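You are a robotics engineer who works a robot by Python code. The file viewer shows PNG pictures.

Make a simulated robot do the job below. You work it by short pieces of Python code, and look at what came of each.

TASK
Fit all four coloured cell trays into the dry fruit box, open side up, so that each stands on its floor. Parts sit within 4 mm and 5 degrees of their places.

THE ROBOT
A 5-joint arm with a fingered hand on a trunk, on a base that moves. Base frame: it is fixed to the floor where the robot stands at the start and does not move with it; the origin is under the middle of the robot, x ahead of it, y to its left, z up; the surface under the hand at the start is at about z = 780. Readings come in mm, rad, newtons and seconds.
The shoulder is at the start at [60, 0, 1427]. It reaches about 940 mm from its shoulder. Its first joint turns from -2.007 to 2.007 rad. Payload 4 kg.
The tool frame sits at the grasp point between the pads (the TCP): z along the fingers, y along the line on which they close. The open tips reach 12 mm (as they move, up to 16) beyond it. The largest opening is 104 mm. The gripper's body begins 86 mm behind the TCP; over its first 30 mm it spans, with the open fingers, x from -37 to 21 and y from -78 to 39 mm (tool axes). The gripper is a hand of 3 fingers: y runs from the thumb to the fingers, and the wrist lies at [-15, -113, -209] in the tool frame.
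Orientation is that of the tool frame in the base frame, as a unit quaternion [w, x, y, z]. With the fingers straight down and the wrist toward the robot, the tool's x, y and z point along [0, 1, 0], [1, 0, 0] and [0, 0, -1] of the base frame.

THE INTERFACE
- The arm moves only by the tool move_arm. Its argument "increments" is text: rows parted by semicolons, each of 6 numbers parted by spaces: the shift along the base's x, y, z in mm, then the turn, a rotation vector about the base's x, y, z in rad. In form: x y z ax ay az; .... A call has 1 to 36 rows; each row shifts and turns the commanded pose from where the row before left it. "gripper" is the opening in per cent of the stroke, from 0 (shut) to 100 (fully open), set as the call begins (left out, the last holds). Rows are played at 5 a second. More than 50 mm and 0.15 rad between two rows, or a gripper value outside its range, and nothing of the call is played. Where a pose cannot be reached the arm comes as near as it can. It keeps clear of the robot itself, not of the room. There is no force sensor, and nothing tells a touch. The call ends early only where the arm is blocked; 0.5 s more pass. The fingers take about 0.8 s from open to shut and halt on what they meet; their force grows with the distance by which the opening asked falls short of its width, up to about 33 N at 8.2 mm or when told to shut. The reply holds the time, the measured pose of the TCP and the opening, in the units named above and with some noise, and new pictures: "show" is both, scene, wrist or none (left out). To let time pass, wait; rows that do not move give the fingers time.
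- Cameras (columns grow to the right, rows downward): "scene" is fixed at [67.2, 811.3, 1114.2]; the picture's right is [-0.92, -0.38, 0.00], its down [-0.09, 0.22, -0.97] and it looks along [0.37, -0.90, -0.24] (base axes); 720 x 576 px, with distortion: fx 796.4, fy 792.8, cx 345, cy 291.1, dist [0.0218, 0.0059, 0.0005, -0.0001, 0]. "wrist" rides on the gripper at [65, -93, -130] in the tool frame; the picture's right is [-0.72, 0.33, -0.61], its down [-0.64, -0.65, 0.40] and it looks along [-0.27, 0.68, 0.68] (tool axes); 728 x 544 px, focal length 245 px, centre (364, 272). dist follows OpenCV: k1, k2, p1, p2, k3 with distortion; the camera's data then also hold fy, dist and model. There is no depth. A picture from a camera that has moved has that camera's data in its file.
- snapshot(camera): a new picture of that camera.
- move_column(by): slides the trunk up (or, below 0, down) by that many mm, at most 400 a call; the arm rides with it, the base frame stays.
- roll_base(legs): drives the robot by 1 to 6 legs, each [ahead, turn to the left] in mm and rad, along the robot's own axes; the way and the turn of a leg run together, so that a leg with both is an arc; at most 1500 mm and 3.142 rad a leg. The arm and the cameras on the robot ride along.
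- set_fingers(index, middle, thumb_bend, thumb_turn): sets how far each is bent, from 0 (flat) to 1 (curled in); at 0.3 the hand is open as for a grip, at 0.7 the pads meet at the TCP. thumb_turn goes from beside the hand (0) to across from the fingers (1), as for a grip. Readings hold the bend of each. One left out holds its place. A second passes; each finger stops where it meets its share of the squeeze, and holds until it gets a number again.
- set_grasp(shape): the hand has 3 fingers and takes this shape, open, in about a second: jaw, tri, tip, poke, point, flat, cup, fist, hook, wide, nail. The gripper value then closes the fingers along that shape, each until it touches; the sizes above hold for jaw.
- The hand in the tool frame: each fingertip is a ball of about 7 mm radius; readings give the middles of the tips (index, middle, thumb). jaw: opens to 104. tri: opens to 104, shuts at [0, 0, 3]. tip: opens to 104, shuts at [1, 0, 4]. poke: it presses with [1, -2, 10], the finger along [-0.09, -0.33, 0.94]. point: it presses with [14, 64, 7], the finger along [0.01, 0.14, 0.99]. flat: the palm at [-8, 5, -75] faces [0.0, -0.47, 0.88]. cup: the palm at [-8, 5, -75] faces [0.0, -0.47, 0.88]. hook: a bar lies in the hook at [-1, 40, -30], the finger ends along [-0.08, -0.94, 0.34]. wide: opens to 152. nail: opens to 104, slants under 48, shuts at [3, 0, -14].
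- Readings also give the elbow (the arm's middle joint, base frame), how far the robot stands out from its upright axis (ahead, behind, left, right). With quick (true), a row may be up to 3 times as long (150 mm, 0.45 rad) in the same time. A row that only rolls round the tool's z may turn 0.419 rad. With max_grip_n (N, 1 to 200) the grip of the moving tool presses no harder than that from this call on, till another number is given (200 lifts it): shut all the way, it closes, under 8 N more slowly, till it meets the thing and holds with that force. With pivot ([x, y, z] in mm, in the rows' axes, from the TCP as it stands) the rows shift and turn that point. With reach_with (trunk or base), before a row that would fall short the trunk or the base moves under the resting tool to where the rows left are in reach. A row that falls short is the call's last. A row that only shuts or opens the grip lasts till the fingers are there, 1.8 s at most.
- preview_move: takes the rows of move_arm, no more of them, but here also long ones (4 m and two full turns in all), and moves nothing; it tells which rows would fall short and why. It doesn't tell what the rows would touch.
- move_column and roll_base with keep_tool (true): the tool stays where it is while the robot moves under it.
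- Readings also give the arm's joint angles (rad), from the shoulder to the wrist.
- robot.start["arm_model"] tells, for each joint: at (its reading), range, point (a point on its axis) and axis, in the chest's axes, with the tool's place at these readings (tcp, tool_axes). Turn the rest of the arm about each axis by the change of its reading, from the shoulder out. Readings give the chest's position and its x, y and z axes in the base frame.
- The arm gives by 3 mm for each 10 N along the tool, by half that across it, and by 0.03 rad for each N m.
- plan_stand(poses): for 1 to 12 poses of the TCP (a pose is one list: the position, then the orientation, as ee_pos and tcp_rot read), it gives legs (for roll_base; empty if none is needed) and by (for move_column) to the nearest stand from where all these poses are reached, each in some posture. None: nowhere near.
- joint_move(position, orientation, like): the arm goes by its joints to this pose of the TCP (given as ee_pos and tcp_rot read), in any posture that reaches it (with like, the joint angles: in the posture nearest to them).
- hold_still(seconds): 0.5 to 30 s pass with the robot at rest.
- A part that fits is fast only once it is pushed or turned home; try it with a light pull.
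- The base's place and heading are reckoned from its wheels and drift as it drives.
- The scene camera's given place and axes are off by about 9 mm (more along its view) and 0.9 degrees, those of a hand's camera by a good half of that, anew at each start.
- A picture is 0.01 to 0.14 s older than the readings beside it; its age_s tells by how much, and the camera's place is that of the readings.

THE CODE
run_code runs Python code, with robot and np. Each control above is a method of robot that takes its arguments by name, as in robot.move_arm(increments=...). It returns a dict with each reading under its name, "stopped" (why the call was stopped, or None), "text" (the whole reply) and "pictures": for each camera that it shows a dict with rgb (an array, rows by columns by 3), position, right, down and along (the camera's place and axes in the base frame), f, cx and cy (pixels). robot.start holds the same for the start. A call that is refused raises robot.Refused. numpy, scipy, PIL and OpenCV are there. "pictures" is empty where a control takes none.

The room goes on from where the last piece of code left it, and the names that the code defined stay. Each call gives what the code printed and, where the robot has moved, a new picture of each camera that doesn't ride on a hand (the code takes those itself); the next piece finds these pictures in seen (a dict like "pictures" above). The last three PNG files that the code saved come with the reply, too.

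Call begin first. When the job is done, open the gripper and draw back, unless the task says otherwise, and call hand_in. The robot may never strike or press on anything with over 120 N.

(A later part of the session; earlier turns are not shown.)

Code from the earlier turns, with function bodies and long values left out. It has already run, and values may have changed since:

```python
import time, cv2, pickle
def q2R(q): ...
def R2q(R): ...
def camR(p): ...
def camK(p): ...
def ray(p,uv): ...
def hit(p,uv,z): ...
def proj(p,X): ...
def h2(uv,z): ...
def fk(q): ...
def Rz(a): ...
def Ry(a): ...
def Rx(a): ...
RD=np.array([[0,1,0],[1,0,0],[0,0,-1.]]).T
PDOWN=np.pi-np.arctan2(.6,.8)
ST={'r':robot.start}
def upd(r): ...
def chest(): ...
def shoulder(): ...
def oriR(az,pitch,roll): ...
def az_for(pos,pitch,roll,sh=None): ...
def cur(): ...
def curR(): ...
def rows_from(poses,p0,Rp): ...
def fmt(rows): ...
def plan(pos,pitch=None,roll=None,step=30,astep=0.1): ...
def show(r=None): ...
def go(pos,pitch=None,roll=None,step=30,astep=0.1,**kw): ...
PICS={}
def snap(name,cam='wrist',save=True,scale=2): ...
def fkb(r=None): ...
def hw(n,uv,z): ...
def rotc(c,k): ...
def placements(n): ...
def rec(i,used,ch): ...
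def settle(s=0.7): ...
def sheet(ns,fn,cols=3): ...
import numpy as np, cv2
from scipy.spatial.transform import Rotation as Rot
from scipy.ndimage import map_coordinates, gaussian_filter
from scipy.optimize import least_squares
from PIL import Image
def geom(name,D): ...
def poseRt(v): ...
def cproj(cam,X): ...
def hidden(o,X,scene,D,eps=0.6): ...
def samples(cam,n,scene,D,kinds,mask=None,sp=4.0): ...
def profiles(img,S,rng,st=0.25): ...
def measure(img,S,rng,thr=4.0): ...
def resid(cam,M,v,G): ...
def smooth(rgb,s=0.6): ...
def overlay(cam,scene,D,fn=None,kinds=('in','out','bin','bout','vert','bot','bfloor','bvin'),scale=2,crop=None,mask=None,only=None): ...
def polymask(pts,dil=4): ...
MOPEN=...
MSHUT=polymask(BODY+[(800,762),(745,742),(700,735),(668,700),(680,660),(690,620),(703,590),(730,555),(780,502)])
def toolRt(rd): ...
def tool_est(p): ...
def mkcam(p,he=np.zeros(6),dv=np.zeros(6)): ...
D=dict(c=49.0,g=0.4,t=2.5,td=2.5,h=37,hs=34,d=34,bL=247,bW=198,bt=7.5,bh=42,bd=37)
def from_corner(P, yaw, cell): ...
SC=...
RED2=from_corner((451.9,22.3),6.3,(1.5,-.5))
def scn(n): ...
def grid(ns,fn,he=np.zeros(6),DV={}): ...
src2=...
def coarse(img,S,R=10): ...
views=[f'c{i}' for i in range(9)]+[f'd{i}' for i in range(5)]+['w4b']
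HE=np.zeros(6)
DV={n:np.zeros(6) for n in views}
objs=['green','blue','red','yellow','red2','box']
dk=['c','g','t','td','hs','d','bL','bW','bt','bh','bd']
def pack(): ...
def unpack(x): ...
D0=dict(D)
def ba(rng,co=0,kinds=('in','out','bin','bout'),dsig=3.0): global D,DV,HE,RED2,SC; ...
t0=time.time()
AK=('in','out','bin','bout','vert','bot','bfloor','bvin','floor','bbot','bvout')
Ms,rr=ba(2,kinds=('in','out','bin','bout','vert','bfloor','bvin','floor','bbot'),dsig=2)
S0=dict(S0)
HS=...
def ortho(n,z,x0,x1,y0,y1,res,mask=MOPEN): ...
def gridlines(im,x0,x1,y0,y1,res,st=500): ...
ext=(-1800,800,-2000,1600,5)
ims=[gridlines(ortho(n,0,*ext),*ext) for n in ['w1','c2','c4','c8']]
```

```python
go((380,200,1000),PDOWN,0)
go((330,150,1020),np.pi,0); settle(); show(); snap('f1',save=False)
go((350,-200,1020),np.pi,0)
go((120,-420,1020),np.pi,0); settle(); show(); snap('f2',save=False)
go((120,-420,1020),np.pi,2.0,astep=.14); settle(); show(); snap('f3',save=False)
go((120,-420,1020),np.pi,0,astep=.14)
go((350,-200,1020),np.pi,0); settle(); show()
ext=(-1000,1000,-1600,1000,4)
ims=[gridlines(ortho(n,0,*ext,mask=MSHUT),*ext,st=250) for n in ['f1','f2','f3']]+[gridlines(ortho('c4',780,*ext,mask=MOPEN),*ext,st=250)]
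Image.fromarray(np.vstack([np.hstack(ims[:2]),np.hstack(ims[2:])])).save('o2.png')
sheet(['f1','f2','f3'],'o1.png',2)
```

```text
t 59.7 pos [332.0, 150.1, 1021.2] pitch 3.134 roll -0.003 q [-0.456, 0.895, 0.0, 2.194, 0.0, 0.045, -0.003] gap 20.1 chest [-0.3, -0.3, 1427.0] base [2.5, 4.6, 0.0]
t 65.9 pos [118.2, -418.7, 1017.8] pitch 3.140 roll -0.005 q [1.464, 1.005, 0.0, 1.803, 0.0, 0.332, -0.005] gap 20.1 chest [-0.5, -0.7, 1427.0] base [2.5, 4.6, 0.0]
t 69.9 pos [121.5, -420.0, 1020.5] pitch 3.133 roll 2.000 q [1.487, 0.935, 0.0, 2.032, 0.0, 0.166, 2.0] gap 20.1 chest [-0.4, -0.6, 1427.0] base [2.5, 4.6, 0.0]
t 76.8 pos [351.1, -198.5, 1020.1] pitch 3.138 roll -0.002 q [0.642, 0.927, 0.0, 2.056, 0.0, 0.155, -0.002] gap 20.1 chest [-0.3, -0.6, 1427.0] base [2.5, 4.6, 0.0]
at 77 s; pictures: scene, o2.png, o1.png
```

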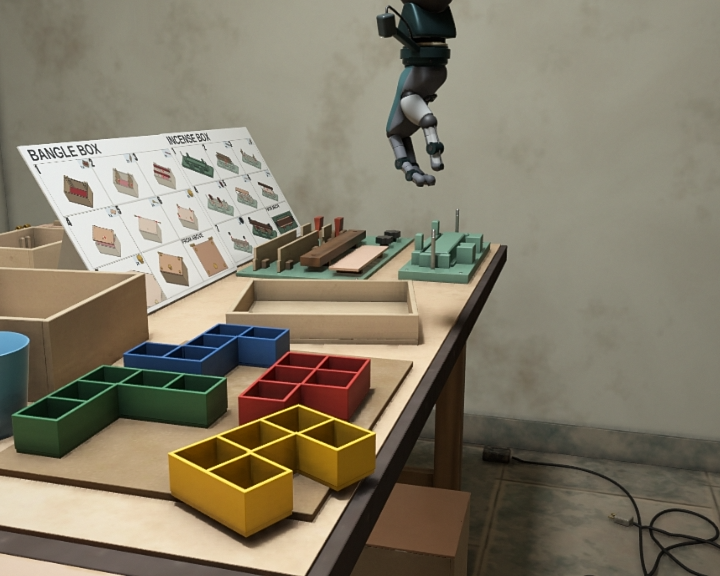

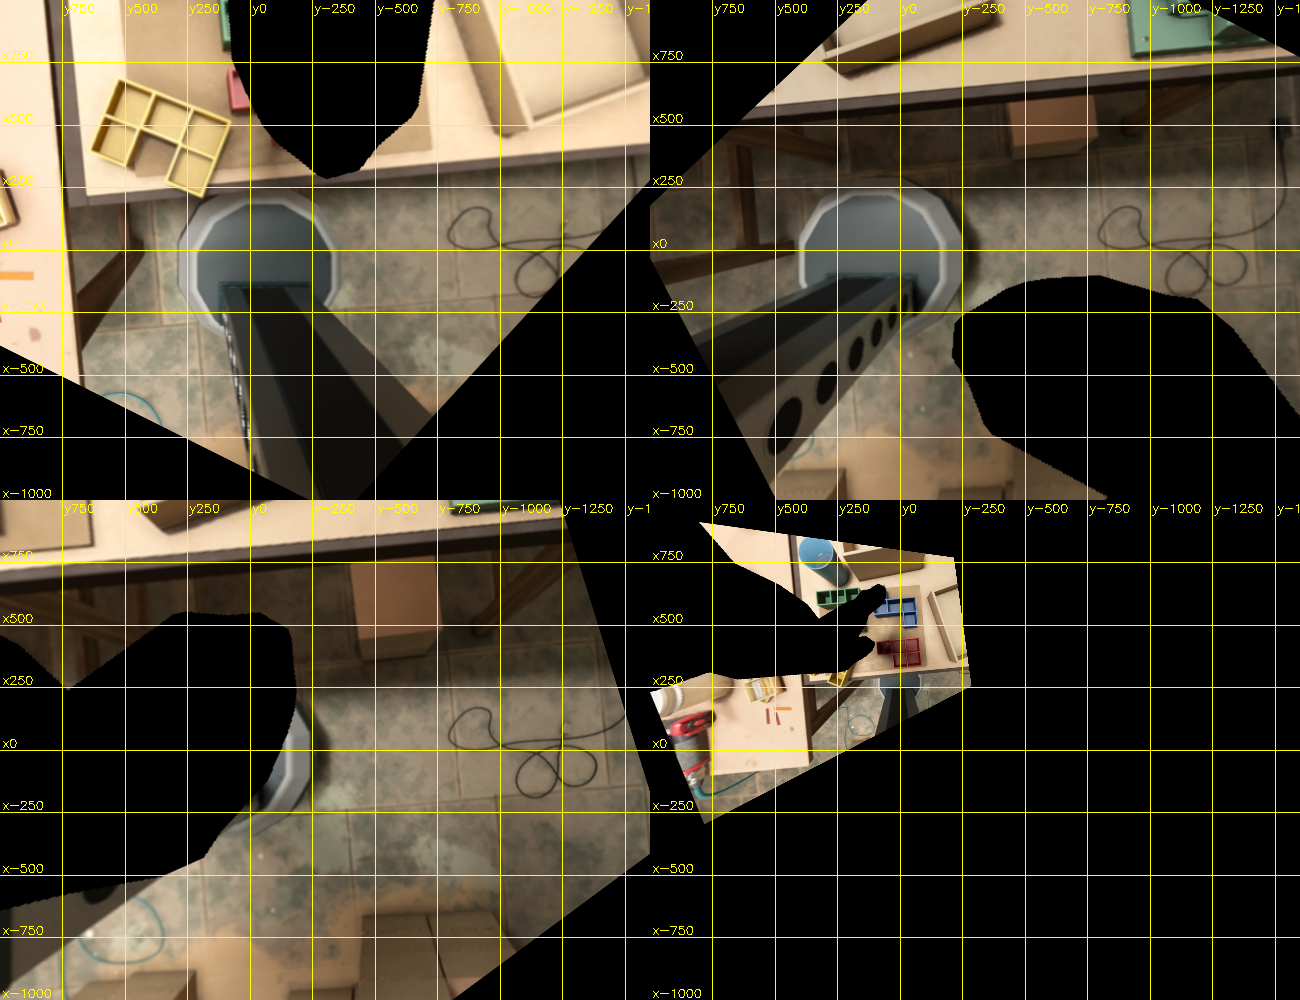

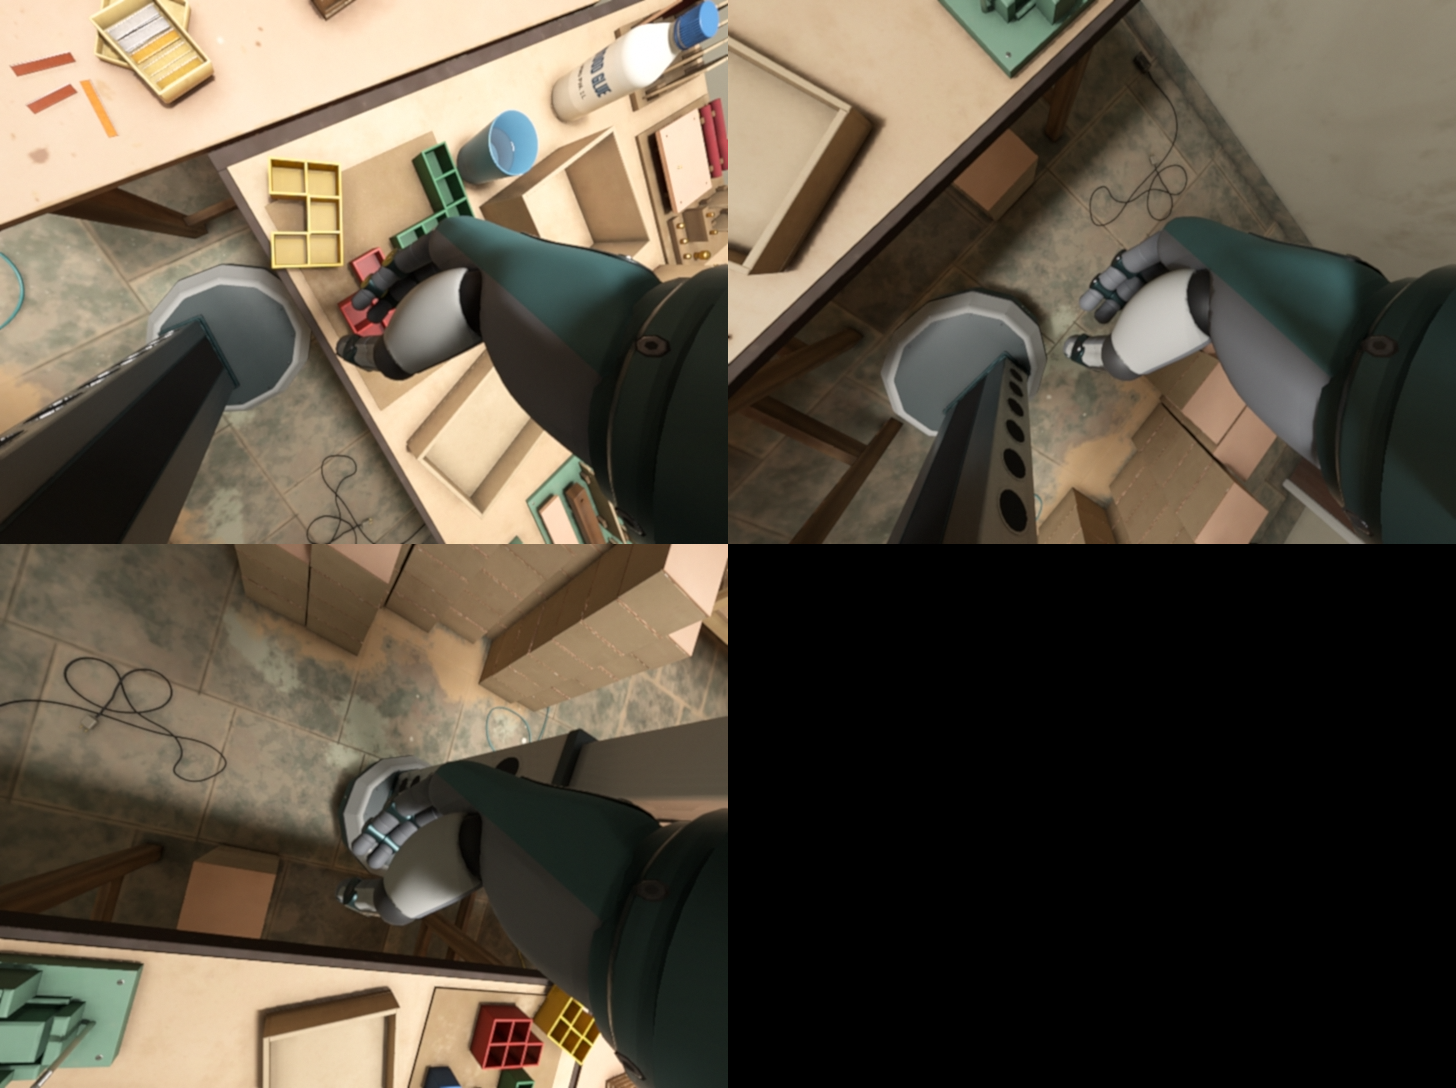

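```python
SC['red']=RED2; ROOM={k:list(v) for k,v in SC.items()}; W={k:list(v) for k,v in SC.items()}
D['h']=40.
pickle.dump((D,HE,HS,ROOM),open('cal.pkl','wb'))
def base(legs):
    r=upd(robot.roll_base(legs=legs)); show(); print('   heading %.2f'%np.degrees(chest()[1]),'shoulder',shoulder()[:2],'out',r['stands out']); return r
def swing(azdeg,rad=None,z=None,pitch=None,roll=None,astep=0.08):
    """move the TCP on an arc about the shoulder"""
    p0,pi0,ro0=cur(); sh=shoulder(); d=p0[:2]-sh[:2]; r0=np.linalg.norm(d); a0=np.arctan2(d[1],d[0])
    a1=np.radians(azdeg); r1=r0 if rad is None else rad; z1=p0[2] if z is None else z
    pi1=pi0 if pitch is None else pitch; ro1=ro0 if roll is None else roll
    n=int(max(1,np.ceil((abs(a1-a0)+abs(pi1-pi0)+abs(ro1-ro0))/astep),np.ceil(np.hypot(abs(a1-a0)*max(r0,r1),np.hypot(r1-r0,z1-p0[2]))/35)))
    poses=[]
    for i in range(1,n+1):
        t=i/n; a=a0+(a1-a0)*t; rr=r0+(r1-r0)*t; p=np.array([sh[0]+rr*np.cos(a),sh[1]+rr*np.sin(a),p0[2]+(z1-p0[2])*t]); pi=pi0+(pi1-pi0)*t; ro=ro0+(ro1-ro0)*t
        poses.append((p,oriR(az_for(p,pi,ro),pi,ro)))
    rows=rows_from(poses,p0,curR())
    for i in range(0,len(rows),36):
        r=upd(robot.move_arm(increments=fmt(rows[i:i+36])))
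        if r['stopped']: break
    return r
swing(-35,400,1000,PDOWN); show()
base([[0,np.pi/4]])
swing(-35); show()
base([[0,np.pi/4]])
```

```text
t 78.9 pos [389.2, -230.7, 1000.8] pitch 2.497 roll 0.000 q [0.653, 1.042, 0.0, 2.274, 0.0, -0.819, 0.0] gap 20.1 chest [-0.3, -0.5, 1427.0] base [2.5, 4.6, 0.0]
t 81.2 pos [438.0, 105.3, 1001.8] pitch 2.497 roll 0.000 q [0.651, 1.04, 0.0, 2.276, 0.0, -0.819, 0.0] gap 20.1 chest [-0.6, -0.3, 1427.0] base [-1.1, -0.5, 0.77]
   heading 44.32 shoulder [42.33 41.62] out [433.0, 286.0, 326.0, 326.0]
t 83.7 pos [372.2, -187.4, 1000.4] pitch 2.494 roll 0.002 q [1.421, 1.044, 0.0, 2.274, 0.0, -0.824, 0.002] gap 20.1 chest [-0.4, -0.6, 1427.0] base [-1.1, -0.5, 0.77]
t 86.0 pos [396.6, 125.3, 999.3] pitch 2.493 roll -0.002 q [1.422, 1.045, 0.0, 2.274, 0.0, -0.826, -0.002] gap 20.1 chest [-0.3, -0.6, 1427.0] base [-1.9, 0.2, 1.547]
   heading 88.87 shoulder [ 0.89 59.39] out [286.0, 286.0, 326.0, 452.0]
at 86 s; pictures: scene
```

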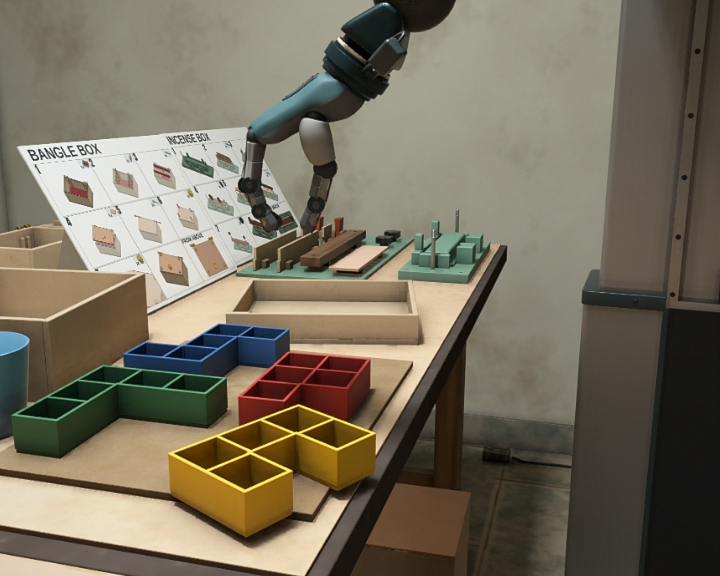

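```python
RK=('in','out','bin','bout','vert','bvin','bfloor')
def xform(scene,T):
    """T=(dx,dy,dyaw) about (500,0)"""
    c=np.array([500,0.]); R=Rz(T[2])[:2,:2]
    return {k:list(c+R@(np.array(v[:2])-c)+T[:2])+[v[2],v[3]+T[2]]+list(v[4:]) for k,v in scene.items()}
def fit(ns,scene,free,mask=None,sched=((8,2),(3,2),(0,1.5),(0,1.5)),campri=(.6,.0015),kinds=RK,use=None,common=False,verbose=True,tiltpri=None):
    """free: {obj: indices into x y z yaw tx ty}; common: one shared planar shift of all"""
    mask=MSHUT if mask is None else mask
    scene={k:list(v) for k,v in scene.items()}
    for o,ix in free.items():
        if max(ix)>3 and len(scene[o])<6: scene[o]+=[0.,0.]
    dv={n:np.zeros(6) for n in ns}; use=use or list(scene); G={o:geom(o,D) for o in scene}
    for n in ns:
        if 'sm' not in PICS[n]: PICS[n]['sm']=smooth(PICS[n]['rgb'])
    def cam_(n,d): return mkcam(PICS[n],HS+d) if 'dist' in PICS[n] else mkcam(PICS[n],HE,d)
    Tt=np.zeros(3)
    for co,rg in sched:
        Ms=[]
        for n in ns:
            cam=cam_(n,dv[n])
            for o in use:
                S=samples(cam,o,scene,D,list(kinds),None if 'dist' in PICS[n] else mask,sp=4)
                if len(S['ei'])<25: continue
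                if co: S['uv']=S['uv']+coarse(PICS[n]['sm'],S,co)
                Ms.append((n,o,measure(PICS[n]['sm'],S,rg)))
        def un(x):
            s={k:list(v) for k,v in scene.items()}; i=0
            for o,ix in free.items():
                for j in ix: s[o][j]=scene[o][j]+x[i]*(1 if j<3 else .005); i+=1
            T=np.zeros(3)
            if common: T=x[i:i+3]*[1,1,.005]; s=xform(s,T); i+=3
            return s,{n:dv[n]+x[i+6*k:i+6*k+6]*[1,1,1,.005,.005,.005] for k,n in enumerate(ns)},T
        nx=sum(map(len,free.values()))+3*common
        def f(x,parts=False):
            s,d,T=un(x); cams={n:cam_(n,d[n]) for n in ns}
            r=[resid(cams[n],M,s[o],G[o])*M['w'] for n,o,M in Ms]
            if parts: return r
            r=np.concatenate(r); r=r/(1+(r/0.6)**2)**.25*0.6
            pr=[d[n]/(np.repeat(campri,3) if 'dist' not in PICS[n] else np.repeat((.05,.0001),3)) for n in ns]
            if tiltpri: pr+=[np.array(s[o][4:6])/tiltpri for o,ix in free.items() if max(ix)>3]
            return np.r_[r,np.concatenate(pr),x[:nx]*.01]
        res=least_squares(f,np.zeros(nx+6*len(ns)),max_nfev=8); rr=f(res.x,True)
        scene,dv,T=un(res.x); Tt+=T
    for n in ns: PICS[n]['dv']=dv[n]; PICS[n]['scene']=scene
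    if verbose:
        print('fit',[(n,o,f"{len(r)}/{M['tot']}",round(float(np.median(np.abs(r))),2)) for (n,o,M),r in zip(Ms,rr)])
        if common: print('  common',Tt[:2],np.degrees(Tt[2]).round(2))
        print('  cam',[(dv[n][:3].round(1).tolist(),(dv[n][3:]*1000).round(1).tolist()) for n in ns])
        for o in free: print('  ',o,np.array(scene[o][:3]),np.degrees(scene[o][3:]).round(2))
    return scene
def ov(n,fn='o1.png',scale=2,crop=None,mask=None,kinds=RK):
    p=PICS[n]; cam=mkcam(p,HS+p['dv']) if 'dist' in p else mkcam(p,HE,p['dv'])
    return overlay(cam,p['scene'],D,fn,kinds,scale,crop,None if 'dist' in p else (MSHUT if mask is None else mask))
def opt(v,p): R,t=poseRt(v); return R@np.array(p,float)+t
base([[35,0]])
g=opt(W['green'],(75,0,0)); go((g[0]-30,g[1],905),PDOWN,0); settle(); show(); snap('g0',save=False)
W=fit(['g0'],W,{},common=True)
W2=fit(['g0'],W,{'green':[0,1,3]}); print(W['green'])
ov('g0')
```

```text
t 87.4 pos [398.0, 159.3, 1000.7] pitch 2.493 roll 0.000 q [1.422, 1.045, 0.0, 2.274, 0.0, -0.826, 0.0] gap 20.1 chest [0.9, 33.4, 1426.7] base [4.1, 36.3, 1.549]
   heading 88.80 shoulder [ 2.15 93.39] out [286.0, 286.0, 326.0, 452.0]
t 89.9 pos [539.5, 163.7, 904.0] pitch 2.498 roll 0.000 q [1.45, 1.367, 0.0, 1.627, 0.0, -0.496, 0.0] gap 20.1 chest [1.1, 35.5, 1426.2] base [4.1, 36.3, 1.549]
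fit [('g0', 'green', '125/258', 0.33), ('g0', 'blue', '104/224', 0.39), ('g0', 'red', '42/65', 0.45), ('g0', 'yellow', '3/34', 0.65), ('g0', 'box', '153/232', 0.27)]
  common [-2.41 -7.65] -2.08
  cam [([-0.0, 0.0, 0.0], [2.8, -0.1, -0.0])]
fit [('g0', 'green', '232/248', 0.27), ('g0', 'blue', '116/222', 0.29), ('g0', 'red', '48/63', 0.5), ('g0', 'yellow', '14/39', 0.57), ('g0', 'box', '177/232', 0.21)]
  cam [([-0.4, 1.3, -0.2], [2.6, -0.1, 0.3])]
   green [498.46 142.04 825.87] [3.54]
[np.float64(498.51793598209883), np.float64(148.51492846767638), np.float64(825.8691843962253), np.float64(0.05811080837862779)]
at 90 s; pictures: scene, o1.png
```

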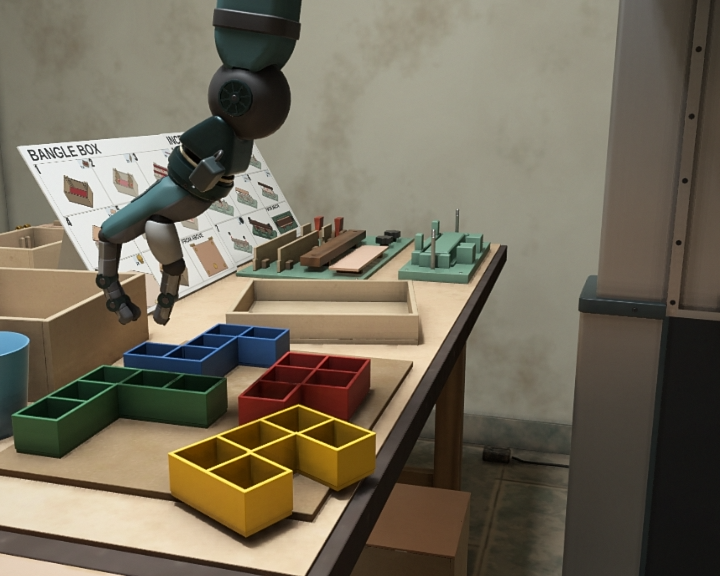

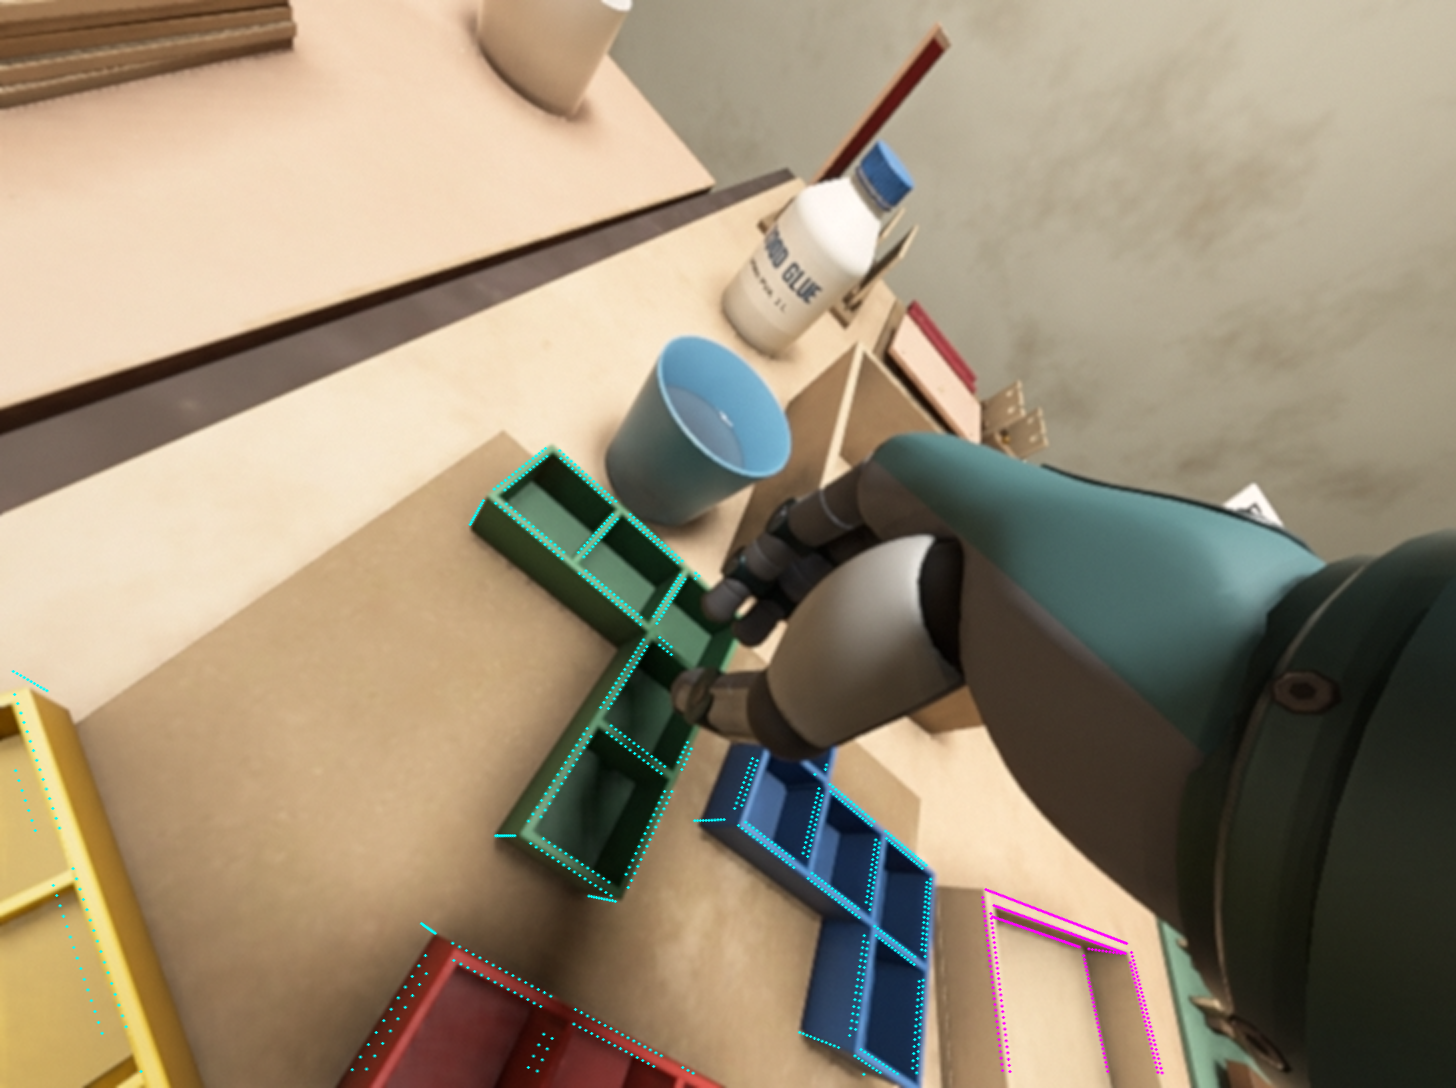

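```python
def search(n,scene,use=None,rt=24,ra=4,centre=None,mask=None):
    p=PICS[n]; mask=MSHUT if mask is None else mask
    cam=mkcam(p,HS) if 'dist' in p else mkcam(p,HE)
    SS=[samples(cam,o,scene,D,['in','out','bin','bout'],None if 'dist' in p else mask,sp=10) for o in (use or scene)]
    X=np.vstack([S['X'] for S in SS]); nn=np.vstack([S['nn'] for S in SS]); pol=np.concatenate([np.isin(S['kind'],['in','bin']) for S in SS])
    c=X.mean(0); best=np.zeros(3)
    for sig,st,sa,R_,A_ in((1.5,2.,.5,rt,ra),(0.8,.7,.2,2.8,.6)):
        g=gaussian_filter(p['rgb'].astype(float).sum(2),sig); gy,gx=np.gradient(g); sh=np.arange(-R_,R_+.01,st); DX,DY=[a.ravel() for a in np.meshgrid(sh+best[0],sh+best[1])]; bs=(-1e18,)
        for a in np.radians(np.arange(-A_,A_+.01,sa))+best[2]:
            Xr=(X-c)@Rz(a).T+c; P=Xr[None]+np.c_[DX,DY,0*DX][:,None]
            uv=cproj(cam,P.reshape(-1,3)); u=np.clip(uv[:,0].round().astype(int),0,g.shape[1]-1).reshape(len(DX),-1); v=np.clip(uv[:,1].round().astype(int),0,g.shape[0]-1).reshape(len(DX),-1)
            d=gx[v,u]*nn[:,0]+gy[v,u]*nn[:,1]; d=np.where(pol[None],-d,np.abs(d)*.5); s=(np.sign(d)*np.sqrt(np.abs(d))).sum(1); i=s.argmax()
            if s[i]>bs[0]: bs=(s[i],DX[i],DY[i],a)
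        best=np.array(bs[1:])
    R=Rz(best[2])[:2,:2]; c0=np.array([500,0.]); T=np.r_[R@(c0-c[:2])+c[:2]+best[:2]-c0,best[2]]
    print('search',T[:2],np.degrees(T[2]).round(2),'score',round(bs[0]/len(X),2)); return T
FINE=((0,2.5),(0,1.5),(0,1.5))
T=search('g0',ROOM); W=fit(['g0'],xform(ROOM,T),{},common=True,sched=FINE)
W2=fit(['g0'],W,{'green':[0,1,3]},sched=FINE); print(np.array(W['green']))
ov('g0')
```

```text
search [ -1.47 -15.51] -1.8 score 6.13
fit [('g0', 'green', '231/248', 0.18), ('g0', 'blue', '193/227', 0.28), ('g0', 'red', '58/60', 0.5), ('g0', 'yellow', '35/46', 0.18), ('g0', 'box', '185/232', 0.09)]
  common [ 0.49 -0.44] 0.01
  cam [([-0.0, -0.0, 0.6], [-0.9, -0.1, 0.0])]
fit [('g0', 'green', '231/248', 0.17), ('g0', 'blue', '193/227', 0.27), ('g0', 'red', '58/60', 0.5), ('g0', 'yellow', '35/46', 0.15), ('g0', 'box', '185/232', 0.1)]
  cam [([0.0, -0.0, 0.6], [-0.8, -0.1, -0.0])]
   green [499.18 140.19 825.87] [3.59]
[499.17 140.22 825.87   0.06]
at 90 s; pictures: o1.png
```

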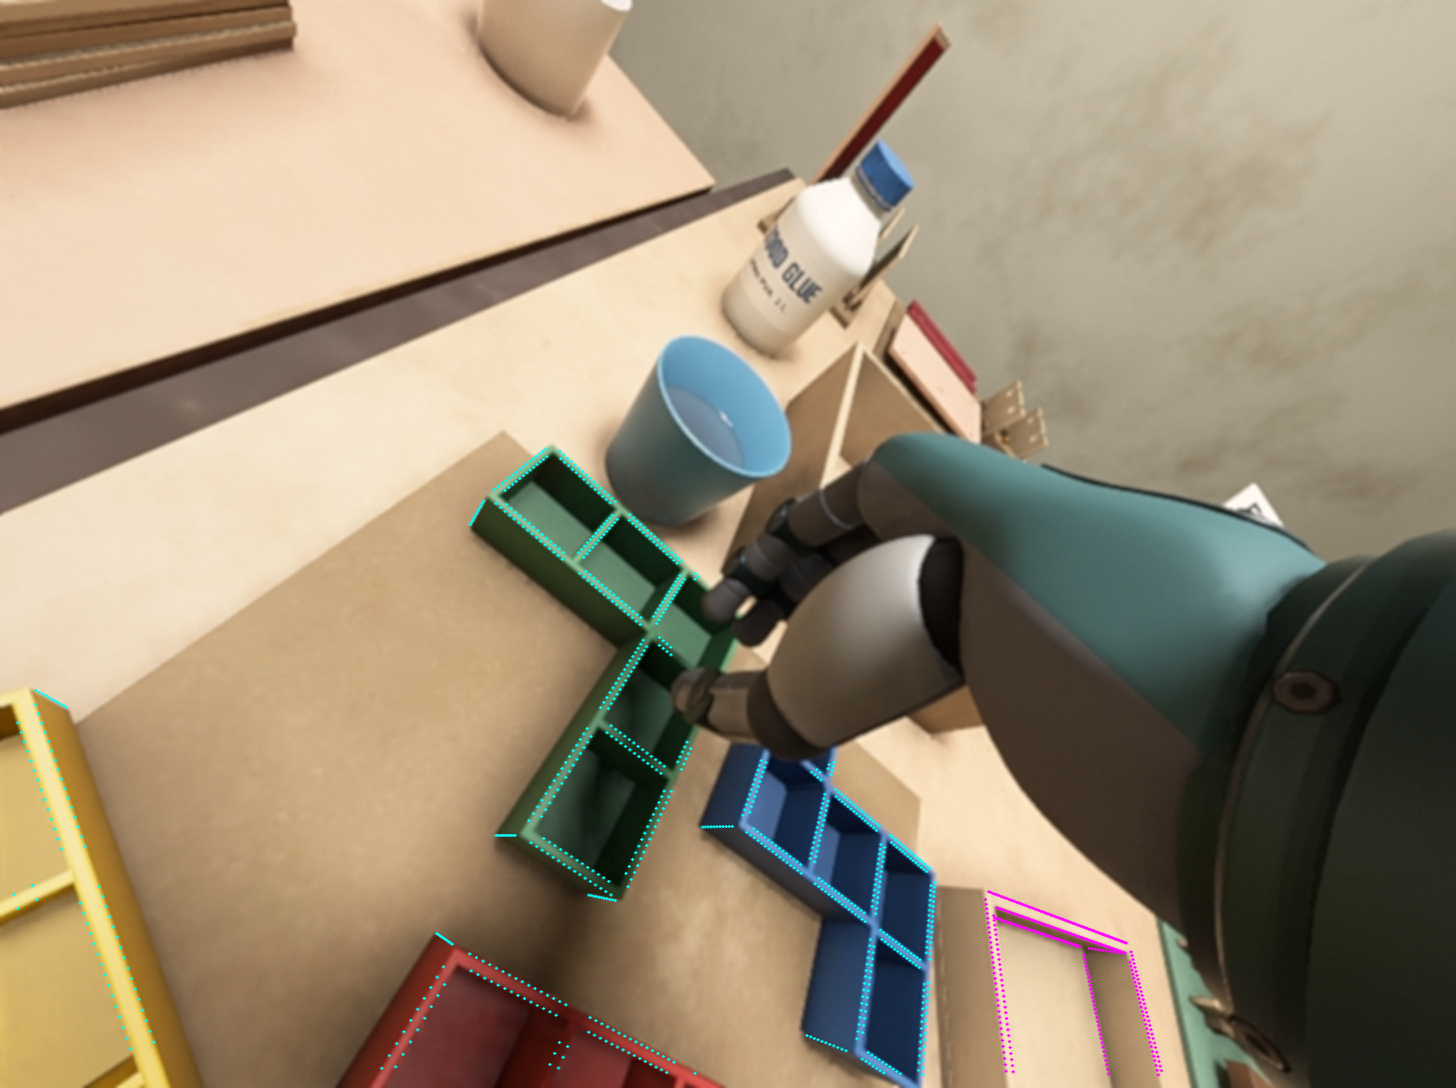

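```python
def chit(cam,uv,z):
    uv=np.array(uv,float).reshape(-1,2); d=np.c_[(uv[:,0]-cam['cx'])/cam['f'],(uv[:,1]-cam['cy'])/cam['fy'],np.ones(len(uv))]@cam['R']
    return cam['position']+d*((z-cam['position'][2])/d[:,2])[:,None]
def toroom(P,Wcur,ref='box'):
    R,t=poseRt(Wcur[ref]); R2,t2=poseRt(ROOM[ref]); return (np.array(P)-t)@R@R2.T+t2
c1=mkcam(PICS['w4b'],HE,DV['w4b']); c2=mkcam(PICS['g0'],HE)
u1=np.array([(945,231),(995,262),(1014,320),(1000,368),(965,388),(918,365),(895,300),(908,252)])/2-.25
u2=np.array([(685,337),(740,362),(790,440),(780,468),(755,476),(690,440),(657,375),(664,346)])/2-.25
def f(x):
    P=np.vstack([chit(c1,u1,x[2]),toroom(chit(c2,u2,x[2]),W)]); return np.linalg.norm(P[:,:2]-x[:2],axis=1)-x[3]
res=least_squares(f,[680,270,890,45]); print('cup',res.x,res.fun)
R,t=poseRt(ROOM['green']); print('cup in green frame',(res.x[:3]-t)@R)
c3=mkcam(PICS['c1'],HE,DV['c1']); b=chit(c3,np.array([(300,293),(686,88)])/2-.25,780); print('big box',b,(b-t)@R)
g=opt(W['green'],(75,2,0)); print(g,np.degrees(az_for(g,PDOWN,0)))
```

```text
cup [705.09 244.76 860.34  51.7 ] [-0.65 -0.05  0.02 -0.44  0.39  0.8  -1.61 -2.03  1.47 -1.36  1.59 -0.61 -0.89  0.51  1.17  1.68]
cup in green frame [217.25  68.5   34.47]
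big box [[675.21 162.69 780.  ]
 [725.45 -87.32 780.  ]] [[ 179.76  -10.39  -45.87]
 [ 206.23 -264.02  -45.87]]
[573.89 146.95 825.87] 3.6399905016878216
at 90 s; pictures: none, as the robot has not moved
```

```python
def rel(d,dpitch=0,droll=0,step=10,astep=.05,**kw):
    """relative move of the commanded pose that stays on the arm's 5-joint manifold"""
    p0,pi0,ro0=cur(); d=np.array(d,float); n=int(max(1,np.ceil(np.linalg.norm(d)/step),np.ceil((abs(dpitch)+abs(droll))/astep)))
    poses=[]
    for i in range(1,n+1):
        t=i/n; p=p0+d*t; pi=pi0+dpitch*t; ro=ro0+droll*t; poses.append((p,oriR(az_for(p,pi,ro),pi,ro)))
    rows=rows_from(poses,p0,oriR(az_for(p0,pi0,ro0),pi0,ro0))
    for i in range(0,len(rows),36):
        r=upd(robot.move_arm(increments=fmt(rows[i:i+36]),**kw))
        if r['stopped']: break
    return r
def tipsin(n,o):
    p=PICS[n]; R,t=p['tool']; R=Rot.from_rotvec(p['dv'][3:]).as_matrix()@R; t=t+p['dv'][:3]; Ro,to=poseRt(p['scene'][o])
    print('TCP in',o,Ro.T@(t-to),'tips',((np.array(p['rd']['fingertips'])@R.T+t-to)@Ro).round(1).tolist(),'rot err deg',np.degrees(Rot.from_matrix(Ro.T@R@RD.T).as_rotvec()))
    return Ro.T@(t-to)
go(g+[0,0,22],PDOWN,0,step=15,gripper=17); settle(); show(); snap('g1',save=False)
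W=fit(['g1'],W,{},common=True,sched=FINE); e=tipsin('g1','green')
ov('g1',scale=3,crop=(150,150,550,500))
```

```text
t 91.9 pos [574.1, 147.2, 848.5] pitch 2.499 roll -0.005 q [1.484, 1.557, 0.0, 1.342, 0.0, -0.4, -0.005] gap 17.8 chest [0.9, 35.5, 1426.2] base [4.1, 36.3, 1.549]
fit [('g1', 'green', '244/250', 0.15), ('g1', 'blue', '202/210', 0.21), ('g1', 'box', '139/163', 0.12)]
  common [-0.08 -0.3 ] 0.04
  cam [([0.0, 0.0, 0.6], [-0.2, -0.1, 0.0])]
TCP in green [74.51  2.32 23.34] tips [[90.9, 8.9, 19.4], [90.1, -8.3, 19.3], [58.0, 2.3, 19.5]] rot err deg [-0.15  0.17  0.32]
at 92 s; pictures: scene, o1.png
```

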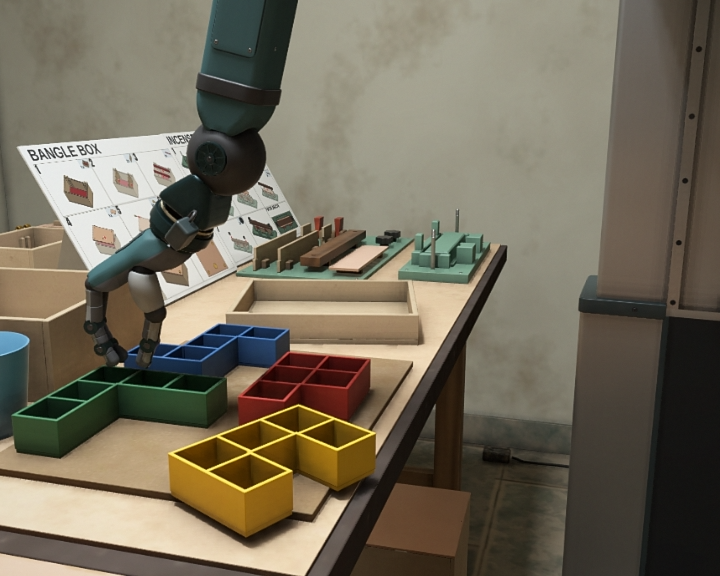

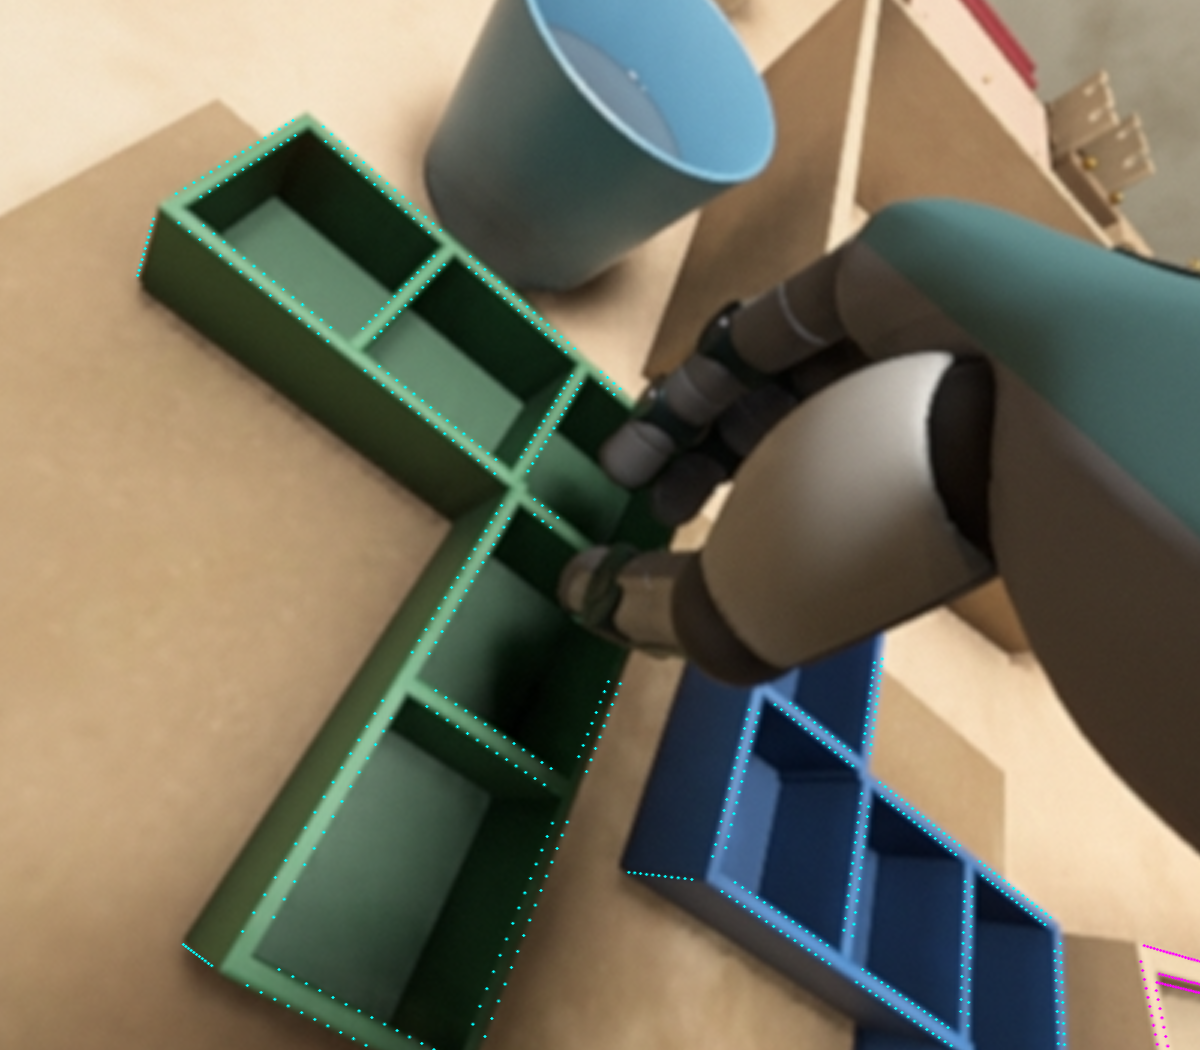

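```python
def grip(v,n=3,**kw): return upd(robot.move_arm(increments='; '.join(['0 0 0 0 0 0']*n),gripper=v,**kw))
rel([0.7,0,-35],step=7); settle(); show(); snap('g2',save=False)
Wg=fit(['g2'],W,{'green':[0,1,3]},sched=FINE); tipsin('g2','green')
grip(0); settle(); show(); print(ST['r']['fingertips'],ST['r']['bend']); snap('g3',save=False)
Wg=fit(['g3'],W,{'green':[0,1,2,3,4,5]},sched=((4,2),)+FINE); tipsin('g3','green')
ov('g3',scale=3,crop=(150,150,550,544))
```

```text
t 94.3 pos [575.5, 148.2, 813.5] pitch 2.498 roll -0.005 q [1.485, 1.667, 0.0, 1.213, 0.0, -0.382, -0.005] gap 17.8 chest [1.0, 35.5, 1426.2] base [4.1, 36.3, 1.549]
fit [('g2', 'green', '226/229', 0.15), ('g2', 'blue', '201/209', 0.26), ('g2', 'box', '71/72', 0.17)]
  cam [([-0.6, -0.4, -0.1], [-0.3, -0.1, 0.1])]
   green [498.99 140.18 825.87] [3.66]
TCP in green [ 74.89   2.   -11.86] tips [[91.2, 8.6, -15.8], [90.4, -8.6, -15.9], [58.4, 2.0, -15.7]] rot err deg [-0.18  0.16  0.3 ]
t 96.6 pos [575.6, 148.0, 813.6] pitch 2.498 roll -0.005 q [1.485, 1.667, 0.0, 1.215, 0.0, -0.384, -0.005] gap 0.8 chest [1.0, 35.4, 1426.2] base [4.1, 36.3, 1.549]
[[5.2, 5.0, 3.2], [-5.9, 5.9, 1.5], [0.5, -5.7, 1.5]] [0.71, 0.7, 0.7, 1.0]
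fit [('g3', 'green', '227/229', 0.14), ('g3', 'blue', '202/209', 0.26), ('g3', 'box', '71/72', 0.19)]
  cam [([-0.7, -0.3, -0.1], [0.1, -0.2, 0.1])]
   green [499.24 138.83 828.65] [ 5.01 -0.08  1.22]
TCP in green [ 75.12   1.46 -12.94] tips [[80.3, 6.6, -16.1], [80.9, -4.6, -14.3], [69.5, 2.1, -14.6]] rot err deg [-0.2  -1.13 -1.06]
at 97 s; pictures: scene, o1.png
```

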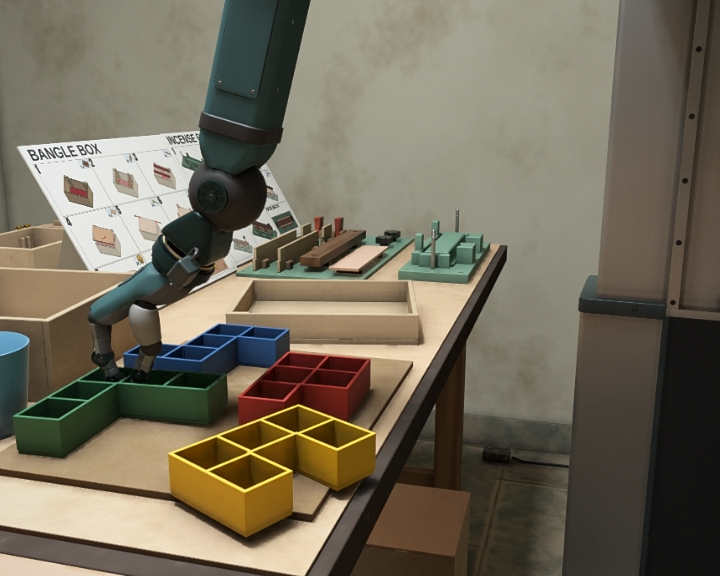

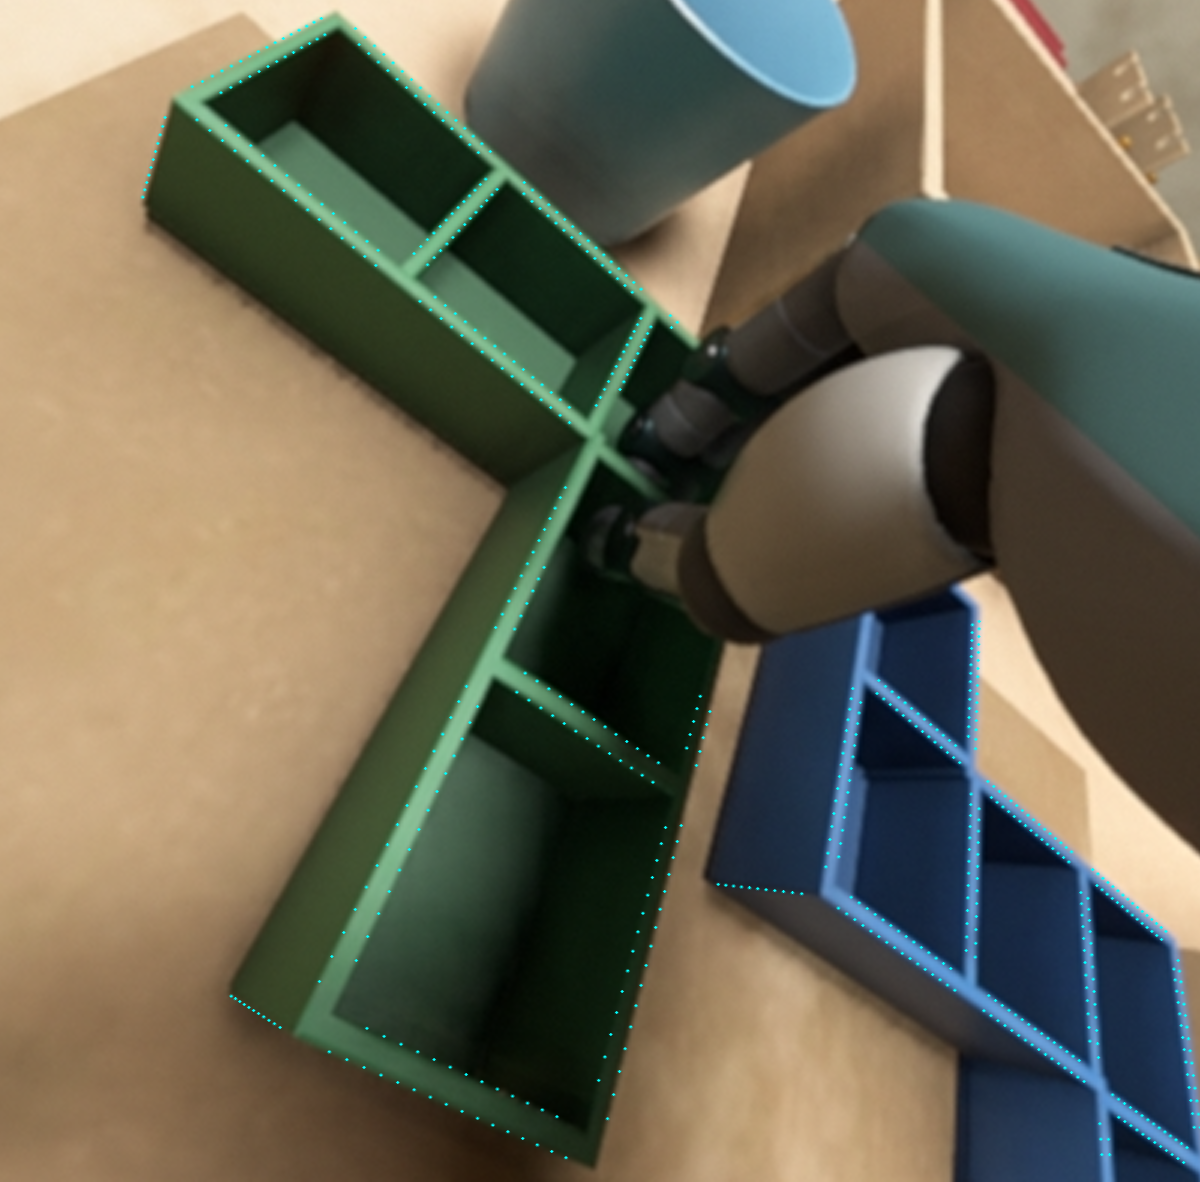

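```python
def toolpose(n):
    p=PICS[n]; R,t=p['tool'] if 'tool' in p else tool_est(p); dv=p.get('dv',np.zeros(6))
    return Rot.from_rotvec(dv[3:]).as_matrix()@R,t+dv[:3]
def Rt2pose(R,t):
    z=R[:,2]; ax=np.cross([0,0,1],z); s=np.linalg.norm(ax); rv=ax/s*np.arctan2(s,z[2]) if s>1e-9 else np.zeros(3)
    Ry_=Rot.from_rotvec(-rv).as_matrix()@R
    return list(t)+[np.arctan2(Ry_[1,0],Ry_[0,0]),rv[0],rv[1]]
HELD={}
def setheld(n,o):
    R,t=toolpose(n); Ro,to=poseRt(PICS[n]['scene'][o]); HELD['o']=o; HELD['R']=R.T@Ro; HELD['t']=R.T@(to-t)
    print('  held: TCP in tray',-HELD['R'].T@HELD['t'],'tray rot vs tool (roll about closing line, pitch, yaw) deg',np.degrees(Rot.from_matrix(RD@HELD['R']).as_rotvec()))
def heldpose(n):
    R,t=toolpose(n); return Rt2pose(R@HELD['R'],R@HELD['t']+t)
def look(n,static=None,sched=((5,2),)+FINE,free=None,**kw):
    """picture + fit of the held tray (6 dof) and of the camera against the static things"""
    global W
    snap(n,save=False); o=HELD['o']; s=dict(W); s[o]=heldpose(n)
    fr={o:[0,1,2,3,4,5]}; fr.update(free or {})
    s=fit([n],s,fr,sched=sched,**kw); setheld(n,o); return s
setheld('g3','green')
rel([0,0,20],step=5); settle(); show(); s=look('g4')
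settle(3); s=look('g5'); print(ST['r']['fingertips'])
ov('g5',scale=3,crop=(150,150,550,544))
```

```text
held: TCP in tray [ 75.12   1.46 -12.94] tray rot vs tool (roll about closing line, pitch, yaw) deg [0.2  1.13 1.06]
t 98.5 pos [575.6, 146.6, 833.5] pitch 2.498 roll -0.007 q [1.485, 1.604, 0.0, 1.285, 0.0, -0.391, -0.007] gap 0.0 chest [1.1, 35.5, 1426.2] base [4.1, 36.3, 1.549]
fit [('g4', 'green', '226/229', 0.16), ('g4', 'blue', '198/209', 0.22), ('g4', 'box', '110/131', 0.14)]
  cam [([-0.6, -0.2, -0.1], [0.3, -0.0, -0.2])]
   green [500.95 139.67 851.77] [ 3.46 -1.21  3.5 ]
  held: TCP in tray [ 74.92   2.43 -12.93] tray rot vs tool (roll about closing line, pitch, yaw) deg [-0.76  3.39 -0.52]
fit [('g5', 'green', '228/231', 0.14), ('g5', 'blue', '199/209', 0.21), ('g5', 'box', '112/131', 0.14)]
  cam [([-0.6, -0.2, -0.1], [0.4, -0.1, -0.2])]
   green [500.74 140.07 851.36] [ 3.24 -1.59  3.28]
  held: TCP in tray [ 75.03   2.39 -12.76] tray rot vs tool (roll about closing line, pitch, yaw) deg [-1.16  3.2  -0.74]
[[5.5, 4.7, 4.1], [-10.9, 5.3, 3.8], [0.2, -6.0, 2.4]]
at 102 s; pictures: scene, o1.png
```

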